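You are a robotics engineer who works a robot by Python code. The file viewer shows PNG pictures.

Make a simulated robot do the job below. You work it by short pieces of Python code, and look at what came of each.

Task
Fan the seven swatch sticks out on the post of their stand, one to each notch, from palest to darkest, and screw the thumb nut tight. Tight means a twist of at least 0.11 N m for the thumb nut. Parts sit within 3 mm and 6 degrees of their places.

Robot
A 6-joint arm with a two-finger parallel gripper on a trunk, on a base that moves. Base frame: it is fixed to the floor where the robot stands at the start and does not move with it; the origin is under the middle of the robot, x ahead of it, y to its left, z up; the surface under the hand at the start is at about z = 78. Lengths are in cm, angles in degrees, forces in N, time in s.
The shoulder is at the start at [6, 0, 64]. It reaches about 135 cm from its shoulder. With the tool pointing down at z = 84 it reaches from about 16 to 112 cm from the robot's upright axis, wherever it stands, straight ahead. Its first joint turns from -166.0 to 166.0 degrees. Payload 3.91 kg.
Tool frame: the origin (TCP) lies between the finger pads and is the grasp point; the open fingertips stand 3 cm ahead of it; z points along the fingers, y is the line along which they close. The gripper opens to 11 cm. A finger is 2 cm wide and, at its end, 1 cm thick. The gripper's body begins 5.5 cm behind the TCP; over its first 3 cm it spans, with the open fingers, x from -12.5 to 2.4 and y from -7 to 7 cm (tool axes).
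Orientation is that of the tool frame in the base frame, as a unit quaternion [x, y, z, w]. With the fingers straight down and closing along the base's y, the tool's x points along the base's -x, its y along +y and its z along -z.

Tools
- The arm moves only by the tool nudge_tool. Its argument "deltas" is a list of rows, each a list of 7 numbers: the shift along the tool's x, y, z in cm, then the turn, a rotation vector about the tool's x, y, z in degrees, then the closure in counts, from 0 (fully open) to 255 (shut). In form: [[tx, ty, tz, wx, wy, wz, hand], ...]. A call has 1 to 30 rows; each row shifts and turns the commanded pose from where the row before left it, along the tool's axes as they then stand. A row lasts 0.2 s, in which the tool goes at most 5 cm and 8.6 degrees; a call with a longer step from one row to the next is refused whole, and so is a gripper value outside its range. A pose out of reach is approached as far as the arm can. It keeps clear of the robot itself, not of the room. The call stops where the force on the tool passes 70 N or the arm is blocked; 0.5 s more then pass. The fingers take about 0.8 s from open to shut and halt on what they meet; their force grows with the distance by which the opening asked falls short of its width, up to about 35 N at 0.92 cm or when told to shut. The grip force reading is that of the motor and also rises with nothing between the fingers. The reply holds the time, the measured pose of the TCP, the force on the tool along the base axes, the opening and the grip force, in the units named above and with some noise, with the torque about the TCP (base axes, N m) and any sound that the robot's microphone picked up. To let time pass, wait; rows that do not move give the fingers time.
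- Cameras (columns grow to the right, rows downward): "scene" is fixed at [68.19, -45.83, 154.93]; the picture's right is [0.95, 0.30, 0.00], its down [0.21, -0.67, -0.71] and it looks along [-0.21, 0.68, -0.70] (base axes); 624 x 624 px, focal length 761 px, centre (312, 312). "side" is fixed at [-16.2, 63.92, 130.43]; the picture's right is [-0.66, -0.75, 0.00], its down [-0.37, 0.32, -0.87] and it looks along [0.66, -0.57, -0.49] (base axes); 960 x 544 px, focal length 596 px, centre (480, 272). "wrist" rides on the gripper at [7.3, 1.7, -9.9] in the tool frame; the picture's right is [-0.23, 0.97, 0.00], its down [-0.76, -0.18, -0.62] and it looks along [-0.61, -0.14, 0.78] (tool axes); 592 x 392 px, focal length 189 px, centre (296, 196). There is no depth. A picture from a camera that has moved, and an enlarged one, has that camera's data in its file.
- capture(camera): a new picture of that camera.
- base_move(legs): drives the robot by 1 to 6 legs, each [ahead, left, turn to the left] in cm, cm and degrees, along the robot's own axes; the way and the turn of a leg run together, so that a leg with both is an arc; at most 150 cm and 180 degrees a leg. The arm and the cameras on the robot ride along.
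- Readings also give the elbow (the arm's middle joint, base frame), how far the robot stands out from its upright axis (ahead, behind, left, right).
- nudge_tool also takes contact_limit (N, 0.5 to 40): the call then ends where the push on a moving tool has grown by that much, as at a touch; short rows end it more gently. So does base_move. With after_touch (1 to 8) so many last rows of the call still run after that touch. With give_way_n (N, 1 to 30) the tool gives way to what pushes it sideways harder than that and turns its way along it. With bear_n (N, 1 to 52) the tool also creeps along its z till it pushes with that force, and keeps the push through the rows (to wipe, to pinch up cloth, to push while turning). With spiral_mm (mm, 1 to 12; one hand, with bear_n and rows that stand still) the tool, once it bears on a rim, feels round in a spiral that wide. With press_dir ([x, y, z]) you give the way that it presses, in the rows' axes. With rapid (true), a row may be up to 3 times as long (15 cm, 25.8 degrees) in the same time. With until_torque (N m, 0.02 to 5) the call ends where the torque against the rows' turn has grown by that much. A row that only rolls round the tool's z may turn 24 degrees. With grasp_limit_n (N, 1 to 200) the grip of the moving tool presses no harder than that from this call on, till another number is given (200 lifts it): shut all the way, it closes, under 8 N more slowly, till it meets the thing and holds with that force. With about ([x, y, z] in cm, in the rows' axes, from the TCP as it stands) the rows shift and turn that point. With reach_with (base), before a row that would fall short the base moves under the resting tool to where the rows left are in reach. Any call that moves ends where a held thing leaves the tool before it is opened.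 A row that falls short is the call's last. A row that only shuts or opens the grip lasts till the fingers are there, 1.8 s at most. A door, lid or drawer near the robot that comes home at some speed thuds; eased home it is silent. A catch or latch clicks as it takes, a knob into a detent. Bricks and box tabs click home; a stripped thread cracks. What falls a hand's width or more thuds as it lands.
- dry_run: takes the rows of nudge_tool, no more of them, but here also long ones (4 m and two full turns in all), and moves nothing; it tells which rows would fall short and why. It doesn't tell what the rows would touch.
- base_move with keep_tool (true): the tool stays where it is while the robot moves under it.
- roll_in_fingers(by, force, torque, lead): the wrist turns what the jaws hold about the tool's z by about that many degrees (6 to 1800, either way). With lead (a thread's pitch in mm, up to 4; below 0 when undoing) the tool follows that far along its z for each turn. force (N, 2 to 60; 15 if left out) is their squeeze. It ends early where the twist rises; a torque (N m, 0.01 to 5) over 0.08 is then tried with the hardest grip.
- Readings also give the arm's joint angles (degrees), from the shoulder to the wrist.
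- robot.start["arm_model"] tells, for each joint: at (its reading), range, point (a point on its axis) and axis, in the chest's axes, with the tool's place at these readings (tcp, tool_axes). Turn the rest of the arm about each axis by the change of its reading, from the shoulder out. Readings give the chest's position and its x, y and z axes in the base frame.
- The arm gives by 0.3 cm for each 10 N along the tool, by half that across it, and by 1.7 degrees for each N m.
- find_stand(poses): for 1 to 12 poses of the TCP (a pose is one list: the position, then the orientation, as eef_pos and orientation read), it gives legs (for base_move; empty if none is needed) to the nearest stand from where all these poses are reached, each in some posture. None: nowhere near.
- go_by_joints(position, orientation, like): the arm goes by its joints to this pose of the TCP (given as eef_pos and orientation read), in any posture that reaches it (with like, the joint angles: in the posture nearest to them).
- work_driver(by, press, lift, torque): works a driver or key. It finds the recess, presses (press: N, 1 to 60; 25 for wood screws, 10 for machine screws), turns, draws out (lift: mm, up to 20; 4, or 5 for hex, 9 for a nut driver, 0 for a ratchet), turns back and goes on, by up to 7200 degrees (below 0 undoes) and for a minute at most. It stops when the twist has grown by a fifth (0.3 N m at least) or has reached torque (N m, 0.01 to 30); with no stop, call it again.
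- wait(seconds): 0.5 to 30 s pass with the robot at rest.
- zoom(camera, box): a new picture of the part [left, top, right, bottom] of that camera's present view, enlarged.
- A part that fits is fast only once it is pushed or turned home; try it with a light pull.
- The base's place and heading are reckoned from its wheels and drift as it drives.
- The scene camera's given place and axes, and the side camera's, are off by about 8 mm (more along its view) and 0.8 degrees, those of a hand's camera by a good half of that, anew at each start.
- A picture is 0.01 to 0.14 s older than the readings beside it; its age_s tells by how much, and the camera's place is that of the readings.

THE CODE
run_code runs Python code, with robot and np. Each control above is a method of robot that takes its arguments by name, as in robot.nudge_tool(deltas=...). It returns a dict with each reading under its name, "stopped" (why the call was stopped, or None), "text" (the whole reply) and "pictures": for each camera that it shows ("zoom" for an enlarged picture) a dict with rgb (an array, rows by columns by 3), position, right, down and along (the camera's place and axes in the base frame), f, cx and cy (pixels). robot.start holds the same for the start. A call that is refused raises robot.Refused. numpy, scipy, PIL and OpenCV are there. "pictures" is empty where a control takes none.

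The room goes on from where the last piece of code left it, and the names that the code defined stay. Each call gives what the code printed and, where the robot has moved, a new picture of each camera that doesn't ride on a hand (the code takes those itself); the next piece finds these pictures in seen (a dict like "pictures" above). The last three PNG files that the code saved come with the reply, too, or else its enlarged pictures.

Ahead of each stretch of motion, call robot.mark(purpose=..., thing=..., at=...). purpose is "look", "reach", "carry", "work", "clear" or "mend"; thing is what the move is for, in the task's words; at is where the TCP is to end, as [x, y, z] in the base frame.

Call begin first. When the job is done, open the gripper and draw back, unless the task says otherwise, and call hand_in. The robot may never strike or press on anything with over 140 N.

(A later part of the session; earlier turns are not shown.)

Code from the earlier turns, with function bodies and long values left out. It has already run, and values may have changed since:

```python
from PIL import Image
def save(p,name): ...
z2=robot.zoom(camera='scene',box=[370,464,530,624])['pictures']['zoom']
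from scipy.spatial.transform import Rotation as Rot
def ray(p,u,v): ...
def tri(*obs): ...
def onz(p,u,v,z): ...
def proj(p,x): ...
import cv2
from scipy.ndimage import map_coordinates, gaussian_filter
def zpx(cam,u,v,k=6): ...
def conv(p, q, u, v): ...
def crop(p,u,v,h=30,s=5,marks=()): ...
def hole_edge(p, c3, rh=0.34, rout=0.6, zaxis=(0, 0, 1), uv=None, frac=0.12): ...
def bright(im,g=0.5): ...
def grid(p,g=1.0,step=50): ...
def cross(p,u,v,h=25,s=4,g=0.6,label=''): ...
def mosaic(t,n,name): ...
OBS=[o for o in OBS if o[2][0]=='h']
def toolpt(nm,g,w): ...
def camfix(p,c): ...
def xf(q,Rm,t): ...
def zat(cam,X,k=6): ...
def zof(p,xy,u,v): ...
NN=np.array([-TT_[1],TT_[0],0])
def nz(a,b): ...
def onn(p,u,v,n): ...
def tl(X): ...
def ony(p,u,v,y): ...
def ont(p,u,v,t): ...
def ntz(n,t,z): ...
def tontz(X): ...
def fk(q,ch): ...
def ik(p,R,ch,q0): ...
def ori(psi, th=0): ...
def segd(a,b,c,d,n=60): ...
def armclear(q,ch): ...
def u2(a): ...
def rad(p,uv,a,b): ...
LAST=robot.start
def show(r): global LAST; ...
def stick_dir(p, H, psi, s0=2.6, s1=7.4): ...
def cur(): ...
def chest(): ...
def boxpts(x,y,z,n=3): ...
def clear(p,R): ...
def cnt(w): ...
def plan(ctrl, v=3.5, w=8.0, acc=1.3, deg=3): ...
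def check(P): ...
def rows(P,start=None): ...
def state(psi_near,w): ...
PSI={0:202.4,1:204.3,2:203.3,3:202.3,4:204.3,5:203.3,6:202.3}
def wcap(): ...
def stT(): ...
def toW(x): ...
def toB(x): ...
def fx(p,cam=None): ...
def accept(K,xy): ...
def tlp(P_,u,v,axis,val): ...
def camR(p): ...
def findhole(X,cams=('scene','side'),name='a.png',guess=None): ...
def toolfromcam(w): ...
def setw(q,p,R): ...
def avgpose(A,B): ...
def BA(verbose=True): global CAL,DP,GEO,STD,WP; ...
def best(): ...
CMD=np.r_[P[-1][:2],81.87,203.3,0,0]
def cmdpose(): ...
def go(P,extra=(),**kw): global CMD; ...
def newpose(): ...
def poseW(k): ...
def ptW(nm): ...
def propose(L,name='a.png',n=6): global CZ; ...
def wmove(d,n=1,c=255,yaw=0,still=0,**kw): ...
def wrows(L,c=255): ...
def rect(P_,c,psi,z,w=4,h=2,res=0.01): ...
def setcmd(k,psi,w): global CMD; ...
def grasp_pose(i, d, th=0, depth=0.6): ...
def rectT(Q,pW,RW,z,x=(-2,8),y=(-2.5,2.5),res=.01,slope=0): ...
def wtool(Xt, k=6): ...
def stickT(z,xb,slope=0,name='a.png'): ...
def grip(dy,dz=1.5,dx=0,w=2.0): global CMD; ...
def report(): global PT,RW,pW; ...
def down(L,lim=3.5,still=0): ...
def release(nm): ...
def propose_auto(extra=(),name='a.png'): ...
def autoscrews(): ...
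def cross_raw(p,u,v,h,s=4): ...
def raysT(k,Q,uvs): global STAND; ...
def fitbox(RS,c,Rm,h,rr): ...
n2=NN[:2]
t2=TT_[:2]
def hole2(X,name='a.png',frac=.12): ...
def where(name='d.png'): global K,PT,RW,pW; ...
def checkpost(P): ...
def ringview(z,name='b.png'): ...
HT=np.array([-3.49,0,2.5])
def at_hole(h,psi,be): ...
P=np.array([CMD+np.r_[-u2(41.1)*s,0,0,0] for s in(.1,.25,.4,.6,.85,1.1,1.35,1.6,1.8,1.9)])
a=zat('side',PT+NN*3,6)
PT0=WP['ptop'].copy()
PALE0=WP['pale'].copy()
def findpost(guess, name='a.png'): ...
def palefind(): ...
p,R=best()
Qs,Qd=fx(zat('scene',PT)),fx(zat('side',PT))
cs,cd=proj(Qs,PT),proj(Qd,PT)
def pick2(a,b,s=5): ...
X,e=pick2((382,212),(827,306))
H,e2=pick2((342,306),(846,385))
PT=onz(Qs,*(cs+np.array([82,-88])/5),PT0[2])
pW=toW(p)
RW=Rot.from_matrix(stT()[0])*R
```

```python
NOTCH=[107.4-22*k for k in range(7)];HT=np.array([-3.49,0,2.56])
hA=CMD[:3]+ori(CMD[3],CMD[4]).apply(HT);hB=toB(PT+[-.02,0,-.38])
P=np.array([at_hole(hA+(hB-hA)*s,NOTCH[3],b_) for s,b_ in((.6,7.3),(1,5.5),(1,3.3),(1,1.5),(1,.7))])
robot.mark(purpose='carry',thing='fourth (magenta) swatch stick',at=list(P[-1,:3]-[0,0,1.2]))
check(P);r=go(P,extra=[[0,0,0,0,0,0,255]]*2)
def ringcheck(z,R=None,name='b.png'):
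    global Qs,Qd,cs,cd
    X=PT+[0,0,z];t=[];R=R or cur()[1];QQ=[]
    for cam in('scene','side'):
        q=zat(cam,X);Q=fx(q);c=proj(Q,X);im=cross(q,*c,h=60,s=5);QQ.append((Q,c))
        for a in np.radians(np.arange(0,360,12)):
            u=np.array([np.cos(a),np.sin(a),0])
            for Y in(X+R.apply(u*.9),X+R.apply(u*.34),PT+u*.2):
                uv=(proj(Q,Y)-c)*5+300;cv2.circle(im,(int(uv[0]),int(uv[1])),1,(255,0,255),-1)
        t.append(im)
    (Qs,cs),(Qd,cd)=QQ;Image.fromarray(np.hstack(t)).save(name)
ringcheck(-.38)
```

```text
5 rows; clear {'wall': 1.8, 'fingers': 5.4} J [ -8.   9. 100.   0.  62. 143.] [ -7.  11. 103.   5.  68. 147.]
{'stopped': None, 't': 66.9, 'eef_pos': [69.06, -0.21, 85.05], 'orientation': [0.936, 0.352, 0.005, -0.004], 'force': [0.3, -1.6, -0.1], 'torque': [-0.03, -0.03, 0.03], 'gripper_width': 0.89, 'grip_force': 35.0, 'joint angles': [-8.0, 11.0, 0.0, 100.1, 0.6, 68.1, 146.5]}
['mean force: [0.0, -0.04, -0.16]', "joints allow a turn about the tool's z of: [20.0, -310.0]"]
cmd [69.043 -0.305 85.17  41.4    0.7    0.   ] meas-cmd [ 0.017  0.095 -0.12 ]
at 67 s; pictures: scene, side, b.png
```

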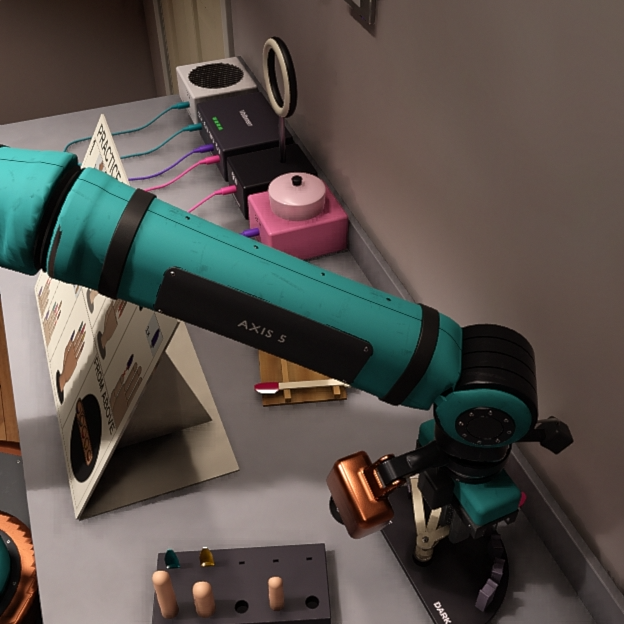

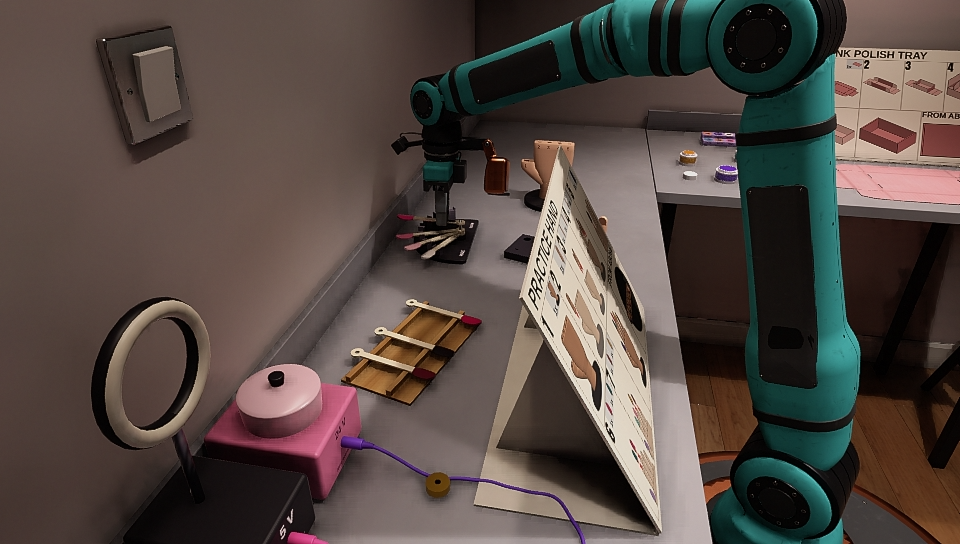

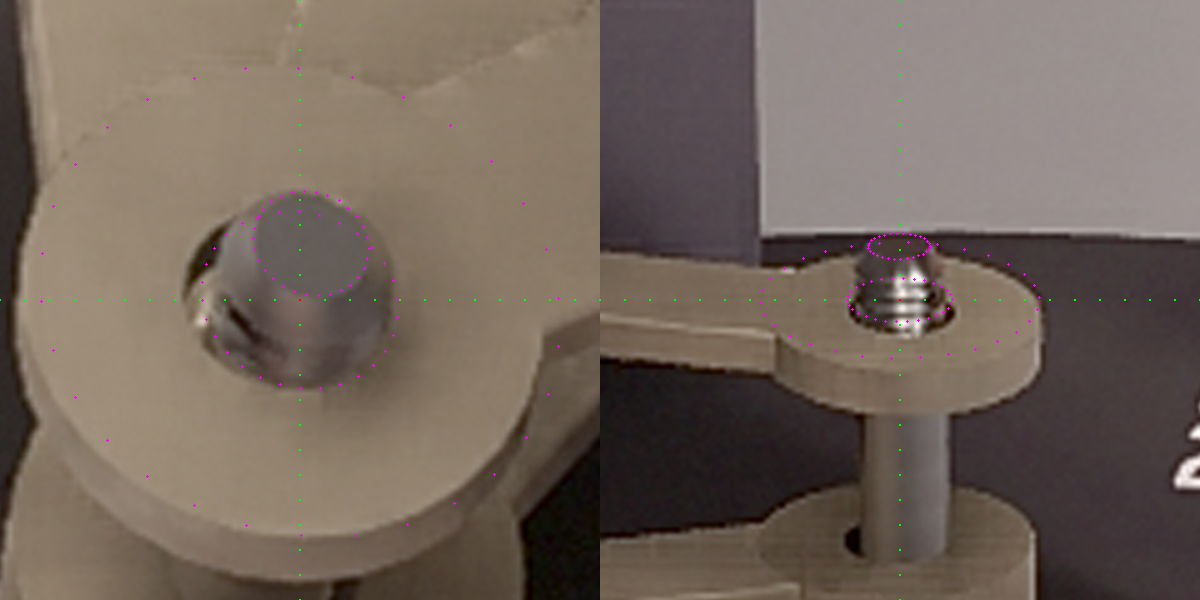

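```python
H,e=pick2((280,299),(902.5,312));print(H-PT,e)
```

```text
[-0.062  0.026 -0.435] [0.006 0.006]
at 67 s; pictures: none, as the robot has not moved
```

```python
r=down([[.04,-.015,-.05],[0,0,-.15],[0,0,-.25],[0,0,-.35],[0,0,-.32]],lim=6)
ringcheck(-1.55)
wcap();a=zpx('wrist',300,130,1.6);Image.fromarray(grid(a,.6)).save('c.png')
```

```text
{'stopped': "stopped in row 5: the force on the tool changed by as much as was asked; the commanded pose now lies on the row's line, as far along as the tool got", 't': 68.4, 'eef_pos': [69.14, -0.31, 84.88], 'orientation': [0.936, 0.353, 0.005, -0.004], 'force': [0.8, -0.3, 0.4], 'torque': [0.0, -0.05, -0.02], 'gripper_width': 0.89, 'grip_force': 35.2, 'joint angles': [-8.0, 11.1, 0.0, 100.1, 0.6, 68.0, 146.5]}
["joints allow a turn about the tool's z of: [20.0, -310.0]", "stopped in row 5: the force on the tool changed by as much as was asked; the commanded pose now lies on the row's line, as far along as the tool got"]
at 68 s; pictures: scene, side, a.png, b.png, c.png
```

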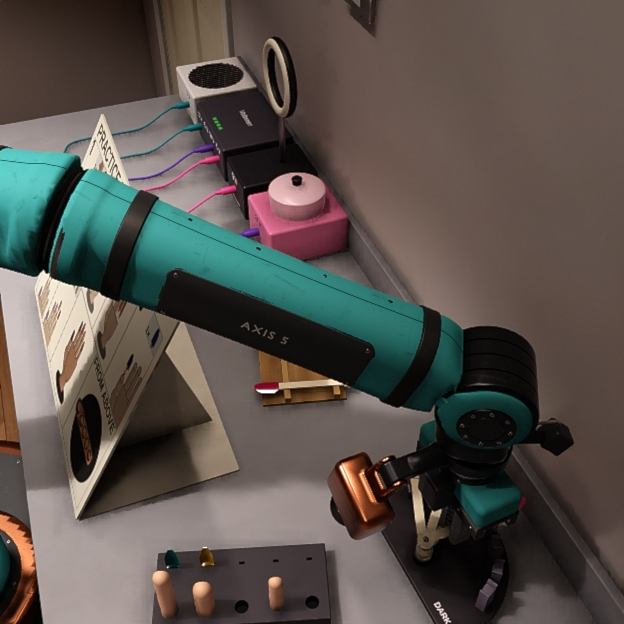

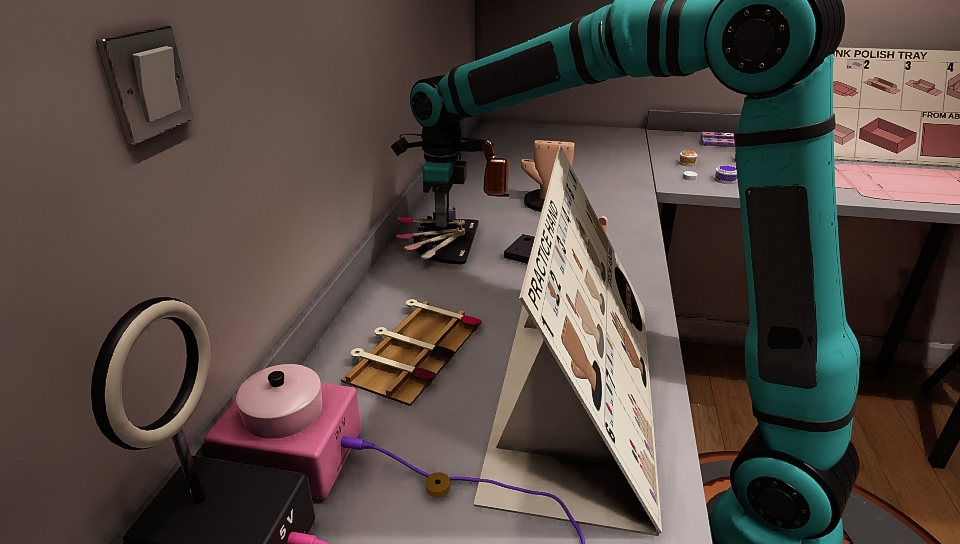

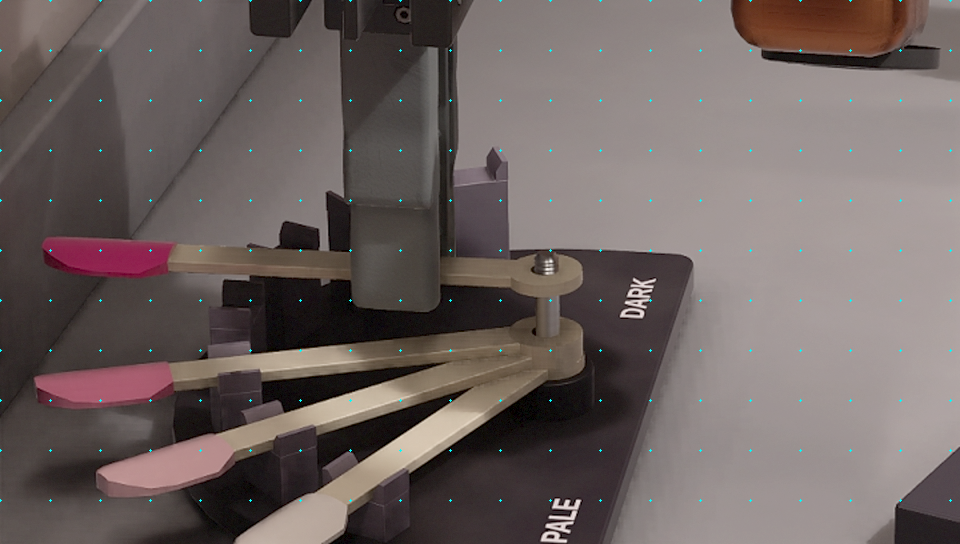

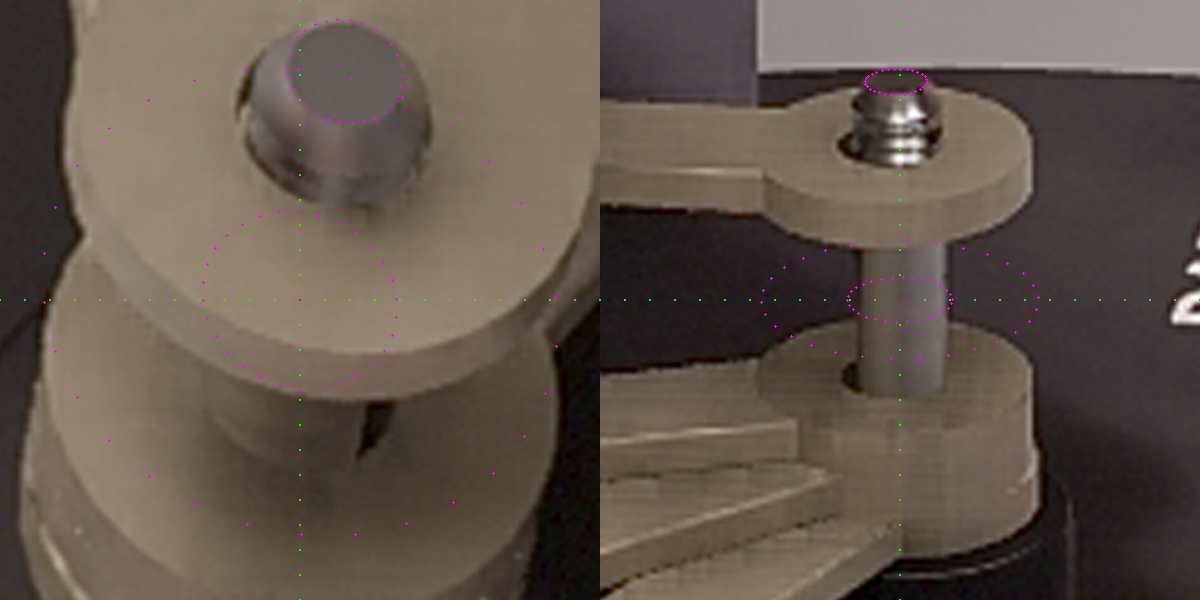

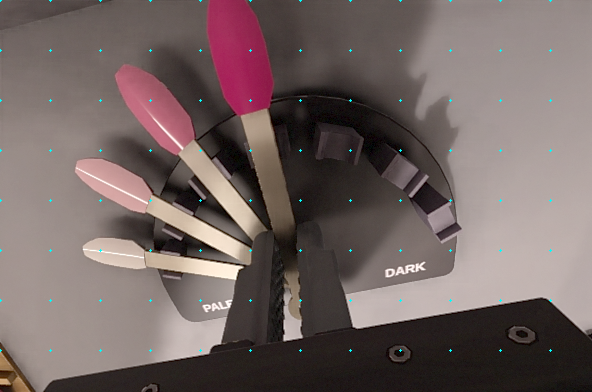

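```python
H,e=pick2((334,117),(891,145));print(H-PT,e)
ringcheck(H[2]-PT[2])
```

```text
[-0.01   0.067 -0.418] [0.004 0.004]
at 68 s; pictures: b.png
```

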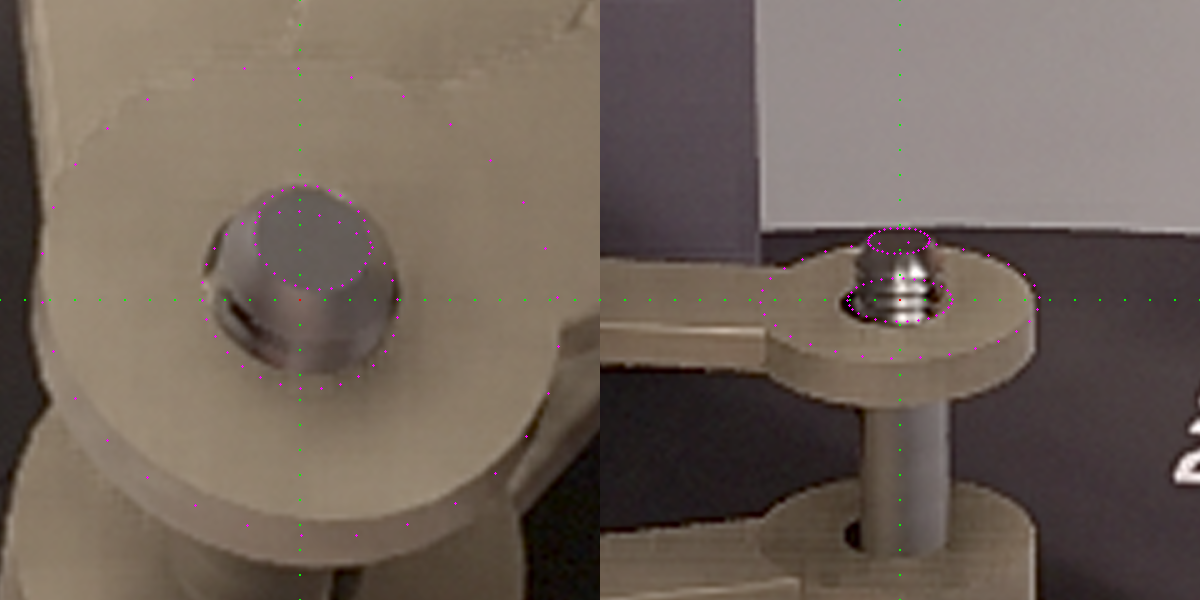

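```python
CMD[2]=best()[0][2];print(CMD)
r=down([[0.0,-.055,0],[0,0,-.12],[0,0,-.18],[0,0,-.3],[0,0,-.3]],lim=6)
ringcheck(-1.3)
```

```text
[69.083 -0.32  84.92  41.4    0.7    0.   ]
{'stopped': None, 't': 69.9, 'eef_pos': [69.09, -0.38, 84.0], 'orientation': [0.936, 0.353, 0.005, -0.004], 'force': [0.0, 0.6, -0.3], 'torque': [-0.01, -0.03, -0.02], 'gripper_width': 0.89, 'grip_force': 35.6, 'joint angles': [-8.0, 11.4, 0.0, 100.8, 0.6, 67.1, 146.5]}
["joints allow a turn about the tool's z of: [20.0, -310.0]"]
at 70 s; pictures: scene, side, a.png, b.png
```

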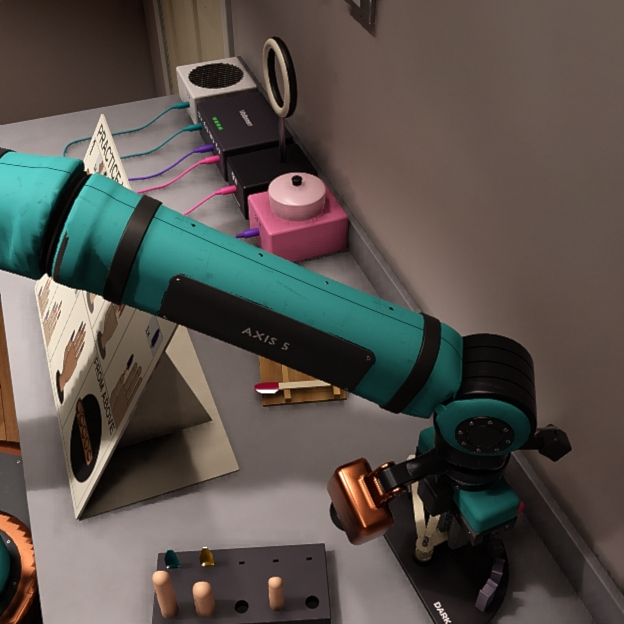

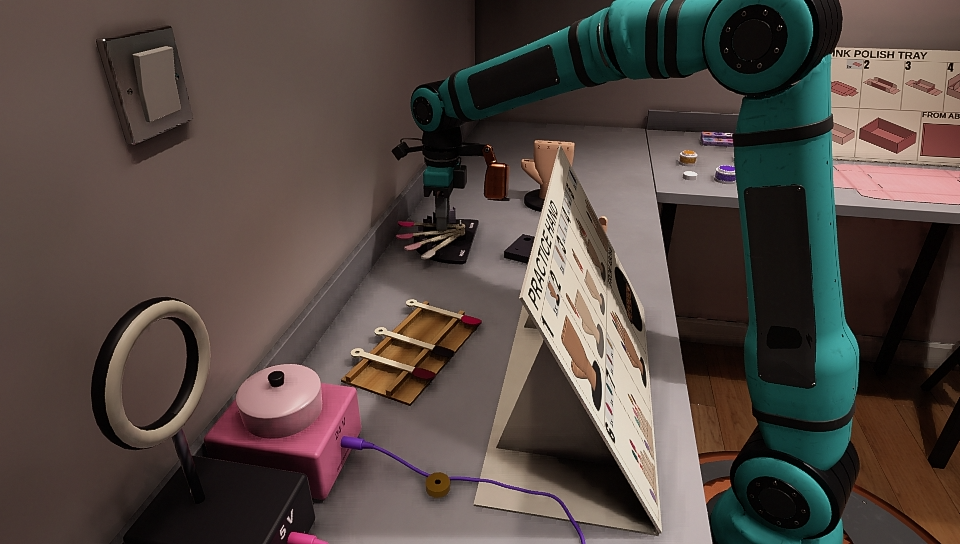

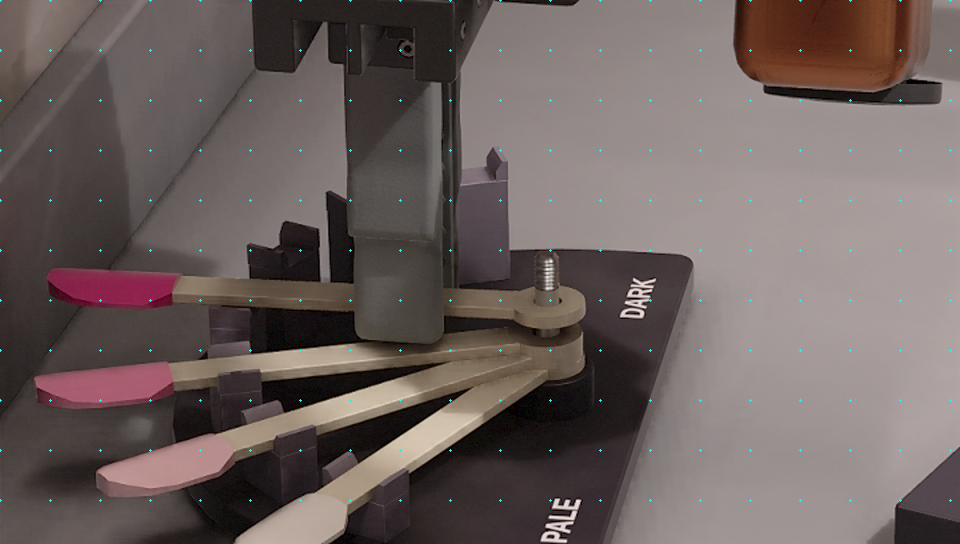

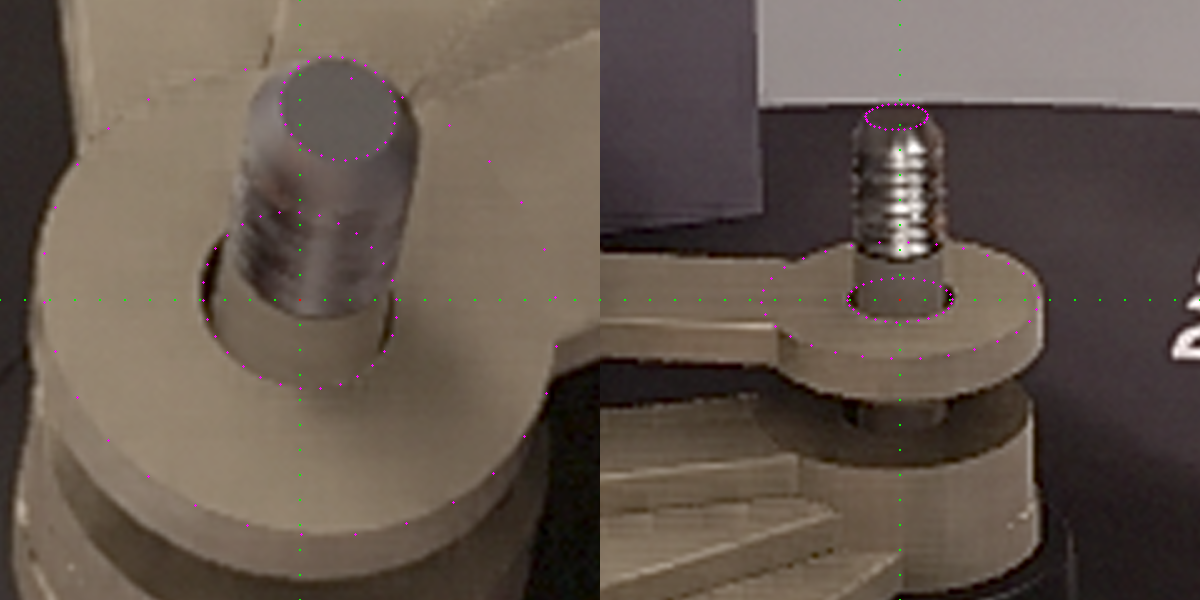

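```python
release('fourth (magenta) swatch stick')
g=grasp_pose(6,3.6);ps_=PSI[6]
P=plan([CMD,CMD+np.r_[-n2*.3,3.5,0,0,0],np.r_[CMD[:2]-n2*2.5-t2*3,88.5,58,0,2],np.r_[g[:2]-n2*.3,88.5,ps_,0,2],np.r_[g[:2],86,ps_,0,2],np.r_[g+[0,0,1.5],ps_,0,2]])
if check(P)>.5 and checkpost(P)>1:
    robot.mark(purpose='reach',thing='fifth (crimson) swatch stick',at=list(g));r=go(P)
    p,R=best();z=toW(p)[2]-WP['h6'][2];print(z,R.as_euler('ZYX',degrees=True));m,x1=stickT(z,5.6)
    a=zat('scene',PT+[4,4,-2],3.5);Image.fromarray(grid(a,.6)).save('c.png')
```

```text
{'stopped': None, 't': 70.4, 'eef_pos': [69.08, -0.37, 83.96], 'orientation': [0.936, 0.353, 0.005, -0.004], 'force': [-0.5, 0.0, -0.5], 'torque': [0.0, 0.0, 0.03], 'gripper_width': 1.99, 'grip_force': 0.1, 'joint angles': [-8.0, 11.4, 0.0, 100.8, 0.6, 67.2, 146.5]}
['mean force: [-0.29, -0.16, -0.05]', "joints allow a turn about the tool's z of: [20.0, -310.0]"]
24 rows; clear {'wall': 1.9, 'skirt': 4.0, 'fingers': 6.3, 'forearm': 3.3} J [-30.  -1. 100.  -0.  65.   8.] [ -8.  11. 116.   0.  71. 146.]
post clear 1.86
{'stopped': None, 't': 75.9, 'eef_pos': [49.12, 17.52, 83.41], 'orientation': [-0.195, 0.981, 0.002, 0.0], 'force': [-0.1, 0.3, -0.5], 'torque': [0.02, 0.0, 0.01], 'gripper_width': 1.99, 'grip_force': 0.1, 'joint angles': [-29.6, -0.4, 0.0, 115.6, 0.2, 64.7, 7.2]}
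["joints allow a turn about the tool's z of: [160.0, -180.0]"]
cmd [ 49.164  17.497  83.532 202.3     0.      2.   ] meas-cmd [-0.044  0.023 -0.122]
3.7685002664598244 [-157.587   -0.025  179.771]
width 1.000 y0 -0.059 yaw -0.06 nail base 5.600 -> hole x -3.595
at 76 s; pictures: scene, side, b.png, a.png, c.png
```

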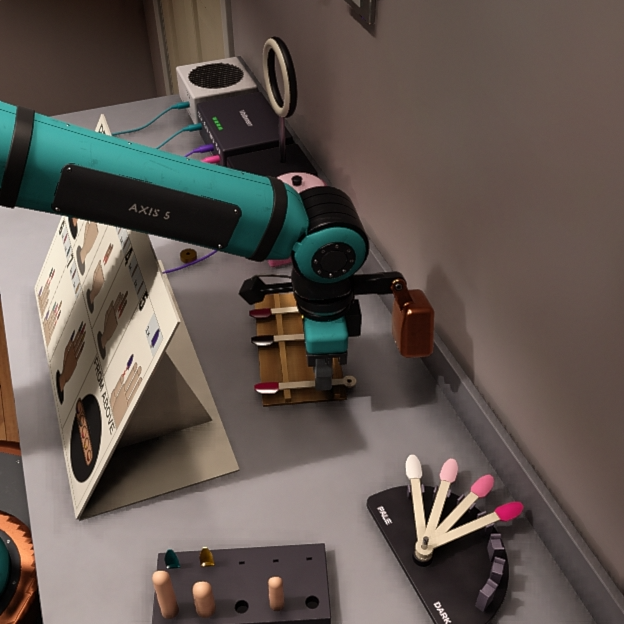

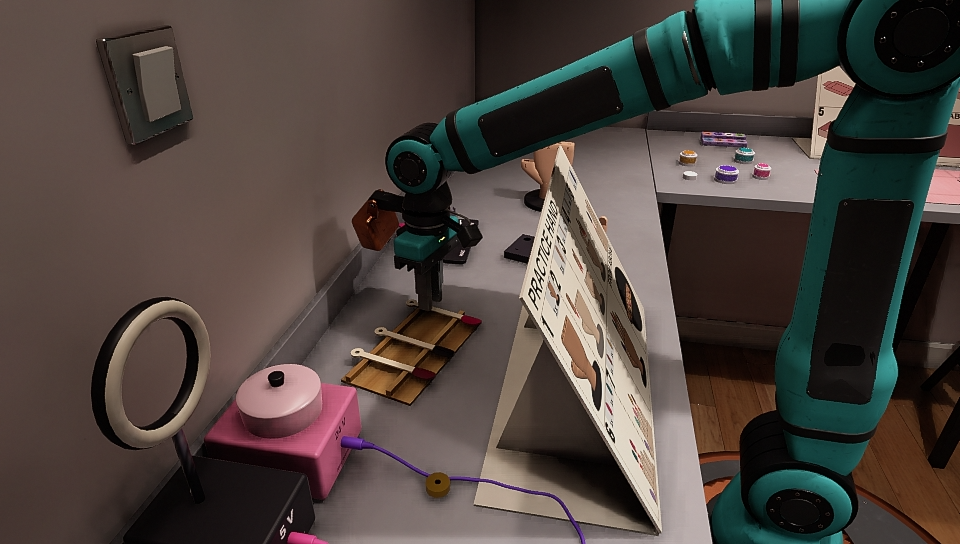

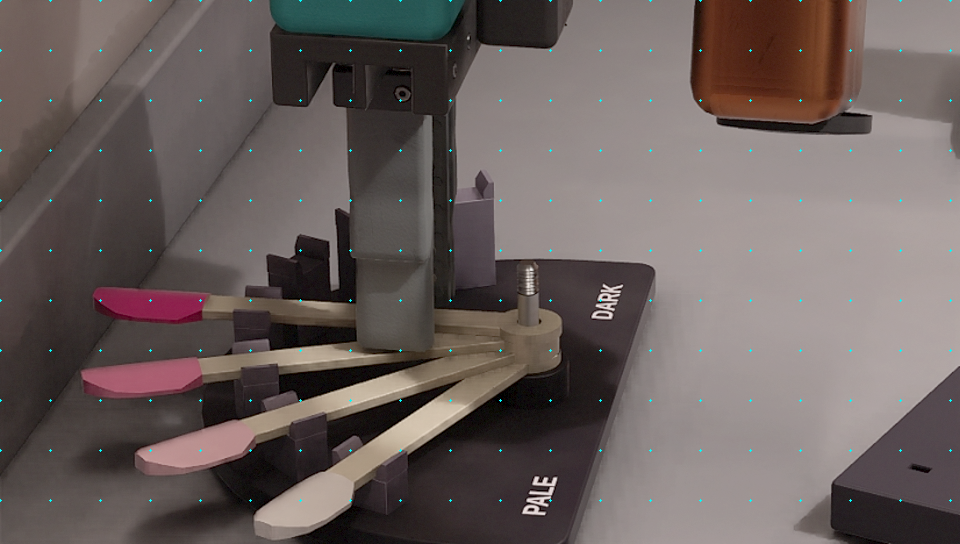

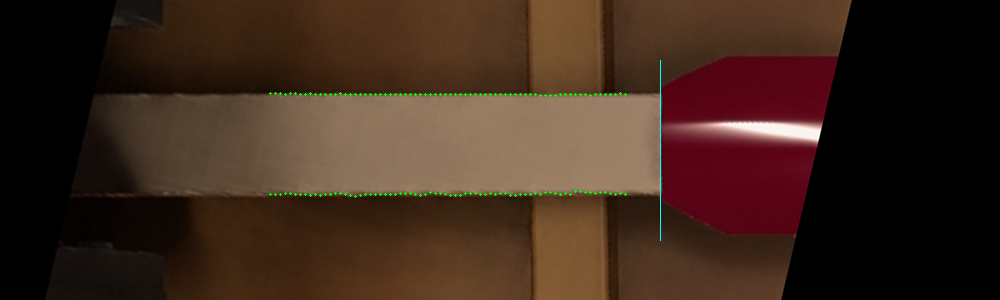

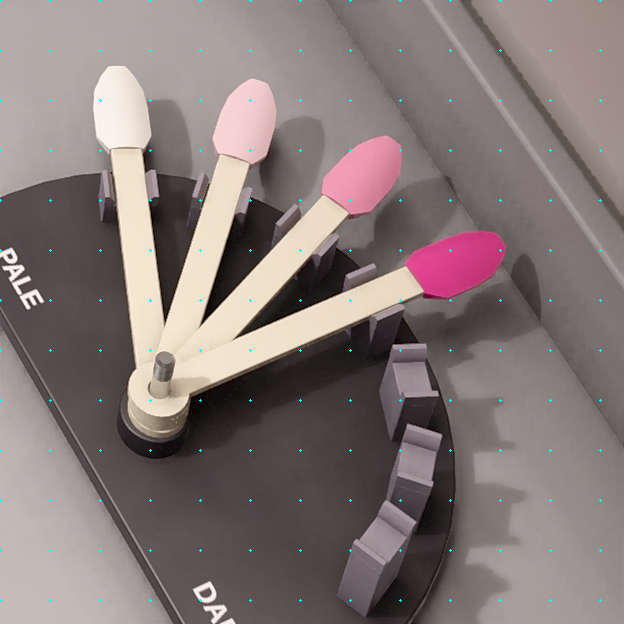

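```python
A_=fx(a)
for k,uvs in((4,[(392,346),(426,345),(404,395),(438,393)]),(5,[(407,426),(441,436),(398,475),(432,485)]),(6,[(387,503),(416,525),(356,543),(386,565)])):
    m_=np.mean([onz(A_,*uv,PT[2]-2.2+.31*(k-1)) for uv in uvs],0)-PT;print(k,np.degrees(np.arctan2(m_[1],m_[0])),np.hypot(*m_[:2]),NOTCH[k])
grip(-.05,1.42)
z=toW(best()[0])[2]-WP['h6'][2];print(z);m,x1=stickT(z,5.6,name='b.png')
HT=np.array([x1-9.195,0.0,z]);a_=NOTCH[4];be=1.5
tg=toB(PT+[0,0,0.7])-ori(a_,be).apply(HT)
P=plan([CMD,CMD+np.r_[0,0,3.5,0,0,0],np.r_[CMD[:2]+t2*5,88.5,185,0,0],np.r_[tg[:2]-n2*1.5-t2*1.5,88.5,a_+6,be,0],np.r_[tg,a_,be,0]])
def checkstick(P):
    m=99
    for x in P:
        X=tontz(toW(x[:3]+ori(x[3],x[4]).apply(HT+np.array([[12.7,.3,.3],[12.7,-.3,.3],[11.5,.9,.3],[11.5,-.9,.3],[-.9,0,.3]]))));m=min(m,(64.1-X[:,0]).min())
    print('stick to upstand',round(m,2));return m
print(robot.dry_run(deltas=rows(P,cmdpose()))['text'])
if .75<LAST['gripper_width']<1.05 and check(P)>.6 and checkstick(P)>.6:
    robot.mark(purpose='carry',thing='fifth (crimson) swatch stick',at=[tg[0],tg[1],84.3])
    r=go(P,extra=[[0,0,0,0,0,0,255]])
    p,R=best();H=hole2(toW(p+R.apply(HT)));m,x1=stickT(z,x1,name='b.png')
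```

```text
4 19.469459854249475 7.695023879877478 19.400000000000006
5 -2.8117561325315252 7.710150124231247 -2.5999999999999943
6 -24.793593477541087 7.780527948518065 -24.599999999999994
{'stopped': None, 't': 77.3, 'eef_pos': [49.21, 17.45, 82.03], 'orientation': [-0.195, 0.981, 0.002, -0.001], 'force': [0.8, 0.6, 0.4], 'torque': [0.0, -0.01, -0.02], 'gripper_width': 0.86, 'grip_force': 35.0, 'joint angles': [-29.5, 0.2, 0.0, 116.6, 0.2, 63.3, 7.1]}
['mean force: [-0.01, 0.08, 0.15]', "joints allow a turn about the tool's z of: [160.0, -180.0]"]
meas-cmd [-0.035 -0.029 -0.112]
2.3675825747441195
width 1.000 y0 -0.000 yaw 0.15 nail base 5.590 -> hole x -3.605
every row is in reach
26 rows; clear {'wall': 3.1, 'skirt': 3.6, 'fingers': 5.8, 'forearm': 3.0} J [-29.  -1.  99.  -0.  64.   7.] [ -7.  11. 116.   1.  70. 168.]
stick to upstand 1.35
{'stopped': None, 't': 83.0, 'eef_pos': [69.7, -1.54, 86.23], 'orientation': [0.985, 0.17, 0.012, -0.003], 'force': [0.7, 0.5, -0.5], 'torque': [-0.03, 0.01, 0.0], 'gripper_width': 0.86, 'grip_force': 34.8, 'joint angles': [-7.0, 10.9, 0.0, 99.1, 0.3, 68.3, 167.5]}
["joints allow a turn about the tool's z of: [0.0, -340.0]"]
cmd [69.81  -1.415 86.109 19.4    1.5    0.   ] meas-cmd [-0.11  -0.125  0.121]
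hole-post [-0.151 -0.061  0.79 ] [0.002 0.002]
width 1.030 y0 0.009 yaw -0.07 nail base 5.590 -> hole x -3.605
at 83 s; pictures: scene, side, a.png, b.png
```

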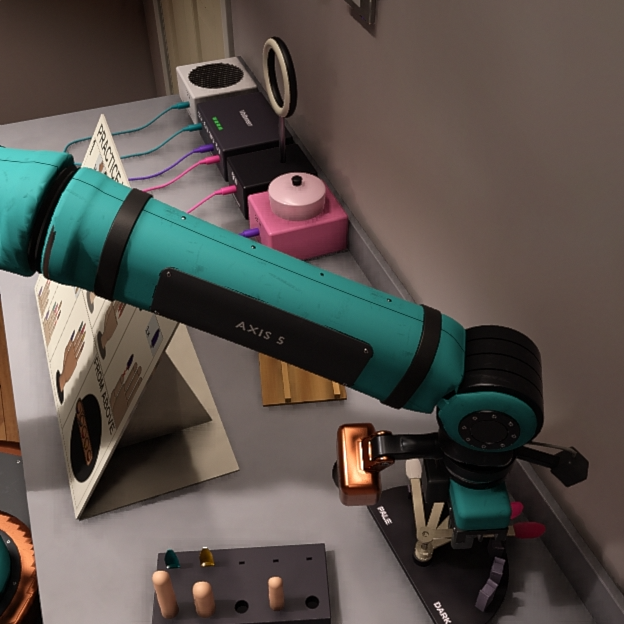

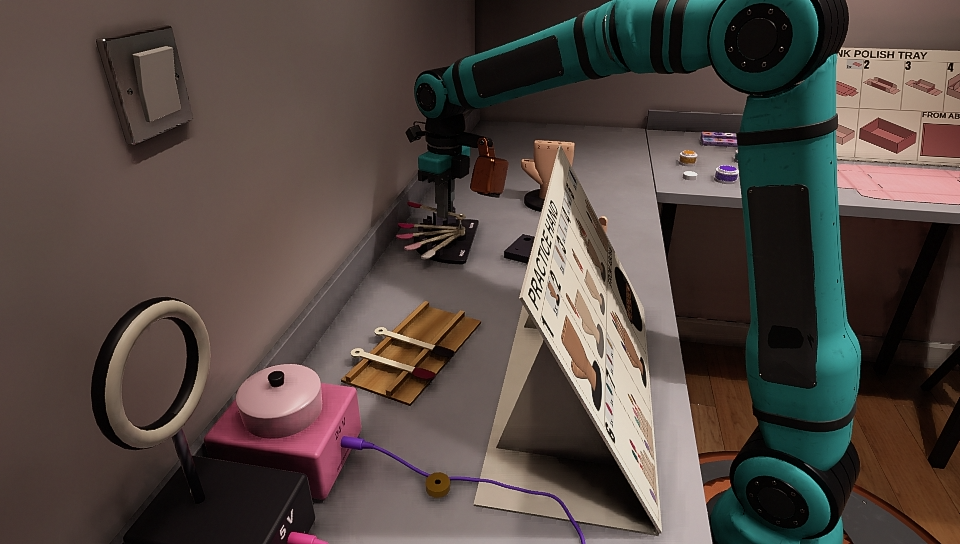

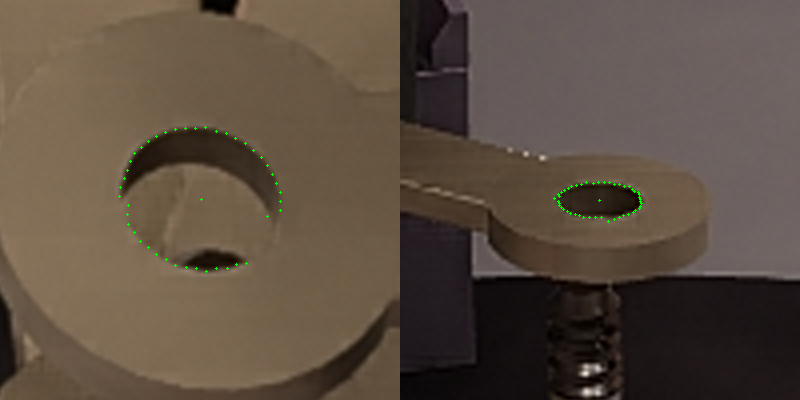

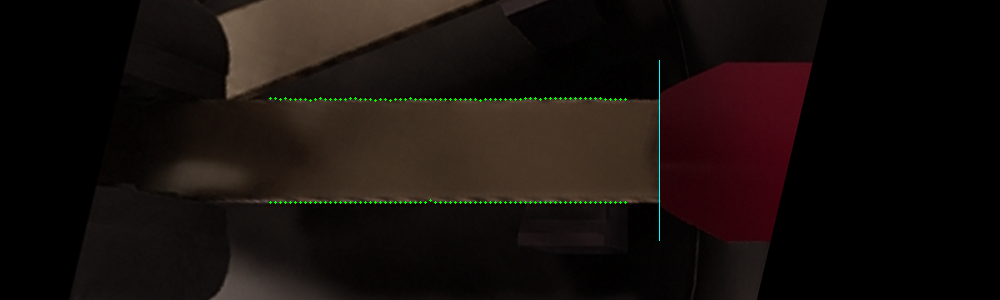

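```python
r=down([[.09,.035,-.2],[0,0,-.2],[0,0,-.3],[0,0,-.3]],lim=4)
ringcheck(-.25)
```

```text
{'stopped': None, 't': 84.6, 'eef_pos': [69.85, -1.45, 85.16], 'orientation': [0.985, 0.17, 0.012, -0.003], 'force': [0.7, -1.1, 0.2], 'torque': [-0.01, -0.02, -0.03], 'gripper_width': 0.86, 'grip_force': 34.8, 'joint angles': [-7.1, 11.3, 0.0, 99.7, 0.3, 67.3, 167.5]}
["joints allow a turn about the tool's z of: [0.0, -340.0]"]
at 85 s; pictures: scene, side, a.png, b.png
```

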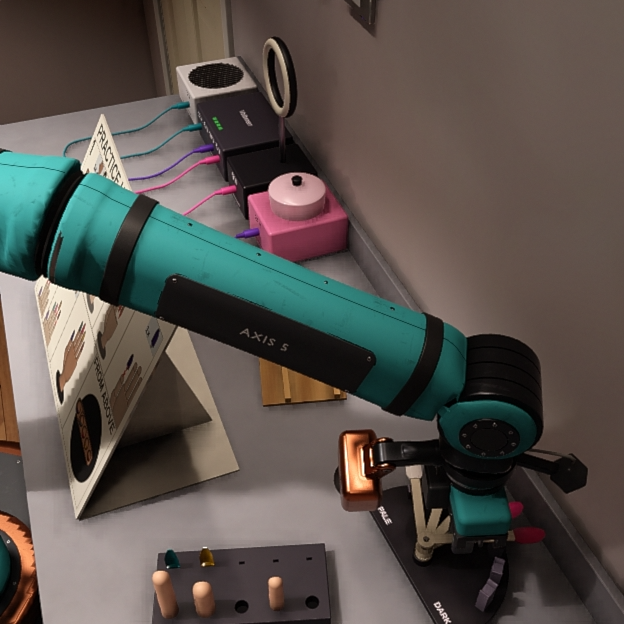

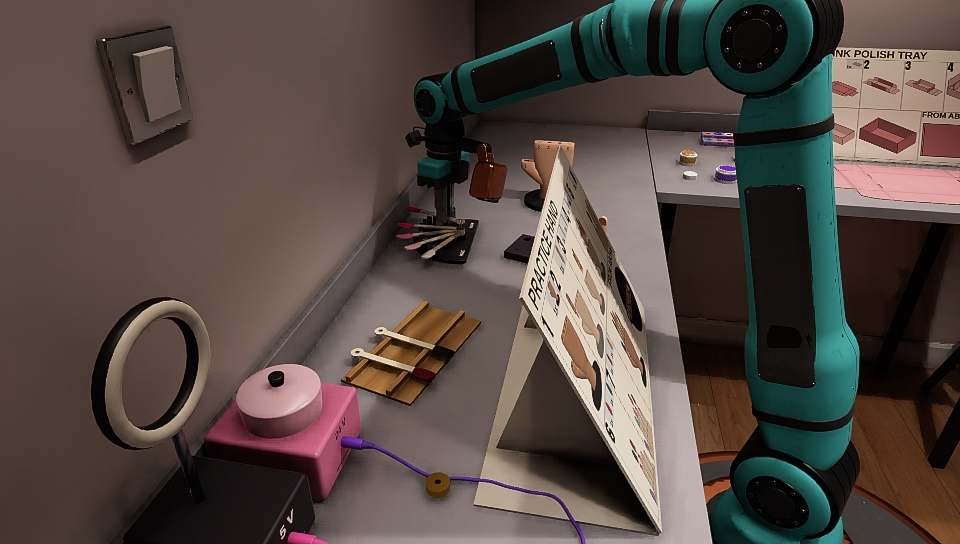

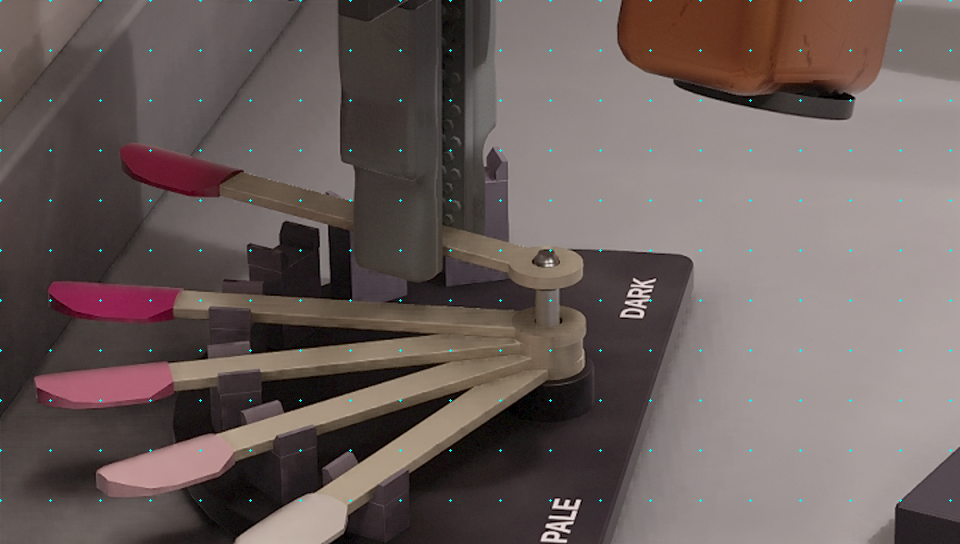

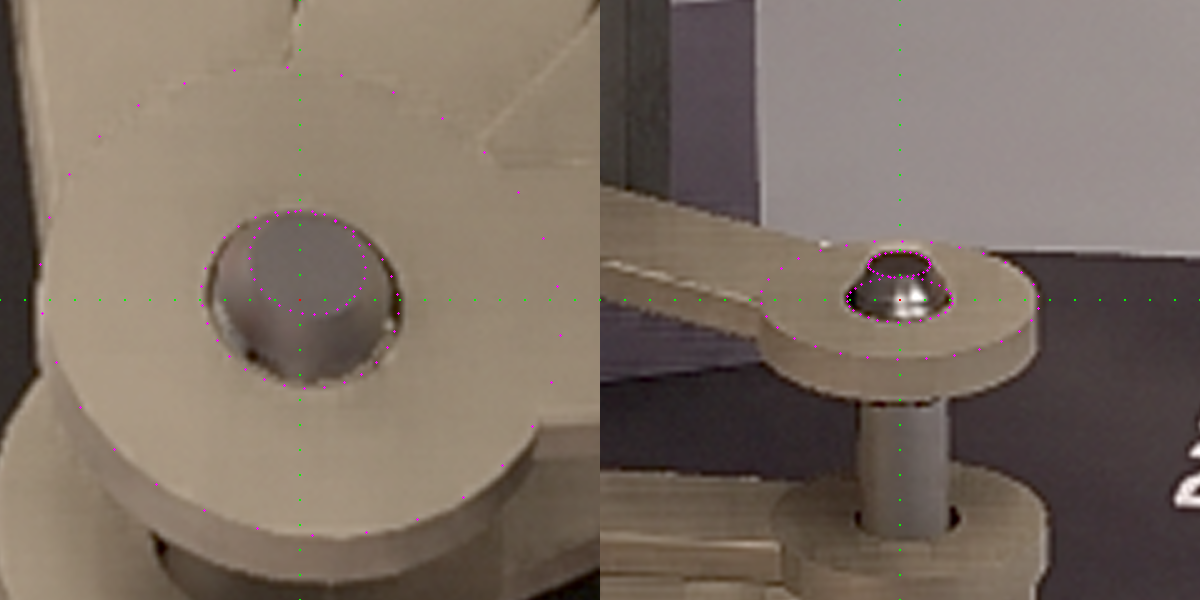

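```python
r=down([[-.02,-.01,-.15],[0,0,-.2],[0,0,-.25],[0,0,-.25]],lim=5)
ringcheck(-1.1,name='c.png')
if not r['stopped'] and abs(r['force'][2])<2: release('fifth (crimson) swatch stick')
```

```text
{'stopped': "stopped in row 4: the force on the tool changed by as much as was asked; the commanded pose now lies on the row's line, as far along as the tool got", 't': 85.9, 'eef_pos': [69.69, -1.41, 84.78], 'orientation': [0.985, 0.17, 0.012, -0.003], 'force': [0.7, 0.2, 0.9], 'torque': [-0.02, -0.02, -0.01], 'gripper_width': 0.86, 'grip_force': 34.8, 'joint angles': [-7.1, 11.3, 0.0, 100.1, 0.3, 66.9, 167.5]}
["joints allow a turn about the tool's z of: [0.0, -340.0]", "stopped in row 4: the force on the tool changed by as much as was asked; the commanded pose now lies on the row's line, as far along as the tool got"]
at 86 s; pictures: scene, side, a.png, c.png
```

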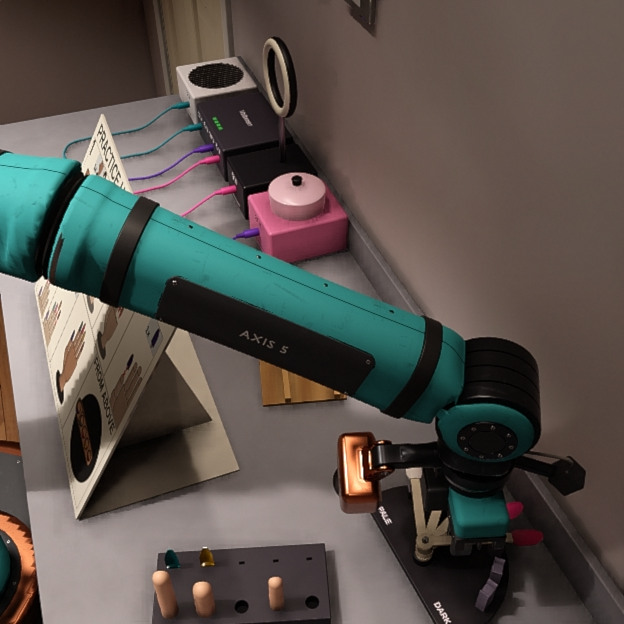

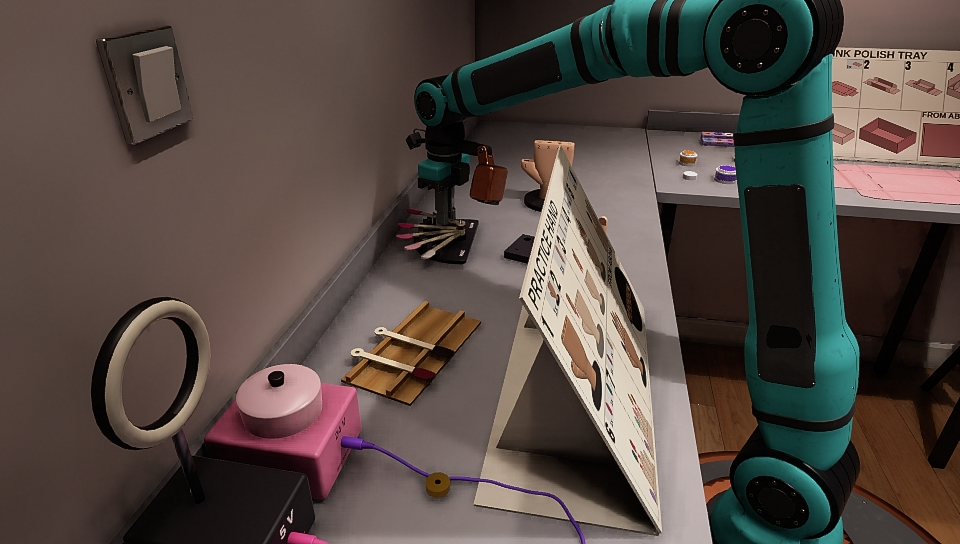

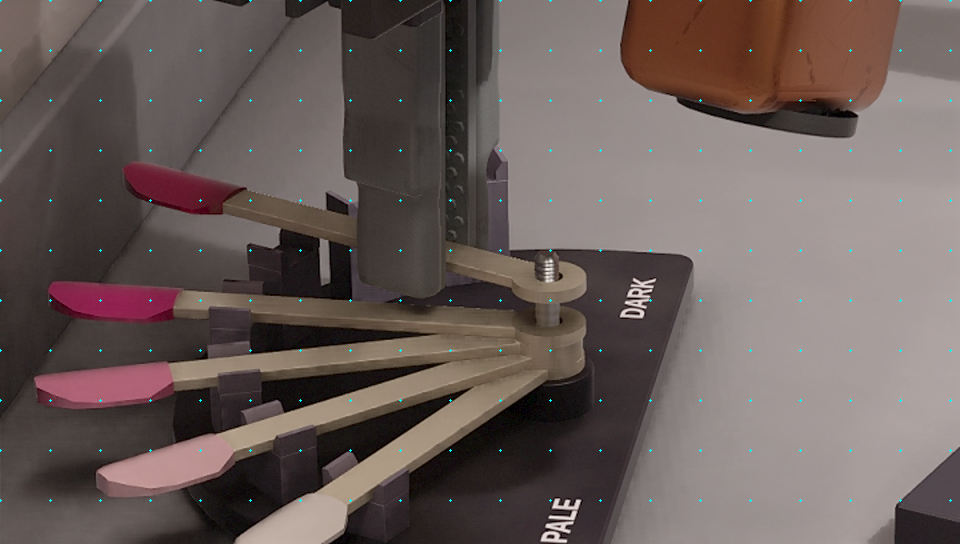

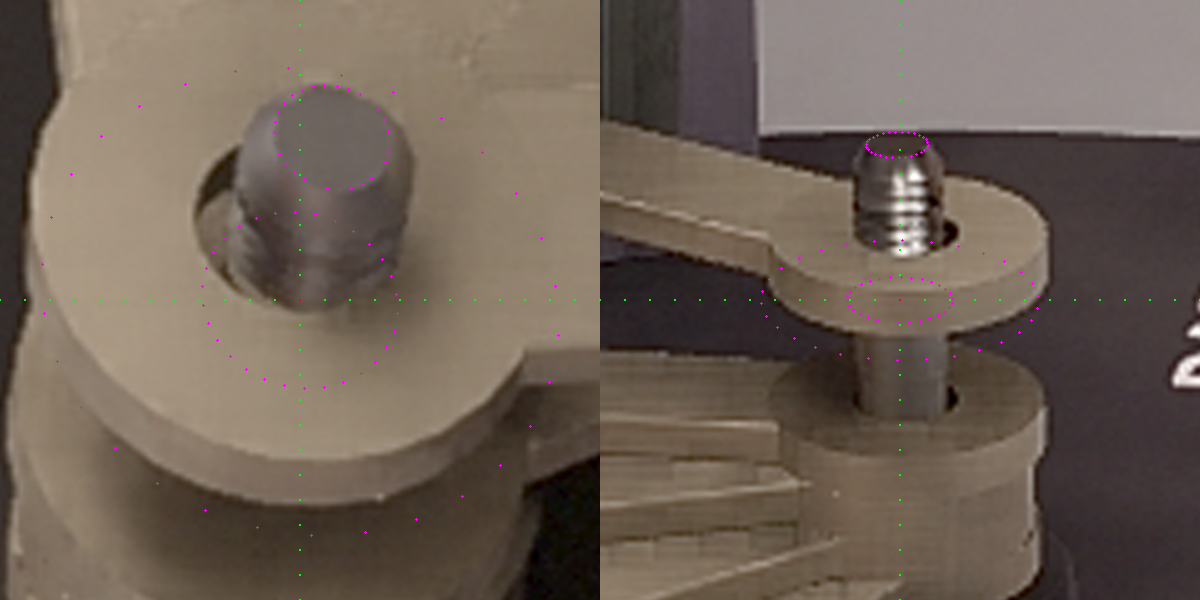

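```python
H,e=pick2((291,224),(907,232));o=H-PT;print(o,e)
CMD[2]=best()[0][2]-.03
r=down([[-.7*o[0],-.7*o[1],0],[0,0,-.1],[0,0,-.18],[0,0,-.22]],lim=6)
ringcheck(-1.1,name='c.png')
```

```text
[-0.076 -0.011 -0.592] [0.005 0.005]
{'stopped': None, 't': 87.4, 'eef_pos': [69.91, -1.32, 84.22], 'orientation': [0.986, 0.168, 0.01, -0.003], 'force': [-4.8, -0.4, 1.7], 'torque': [0.02, 0.15, -0.04], 'gripper_width': 0.86, 'grip_force': 34.6, 'joint angles': [-7.0, 11.7, 0.0, 100.0, 0.4, 66.8, 167.5]}
["joints allow a turn about the tool's z of: [0.0, -340.0]"]
at 87 s; pictures: scene, side, a.png, c.png
```

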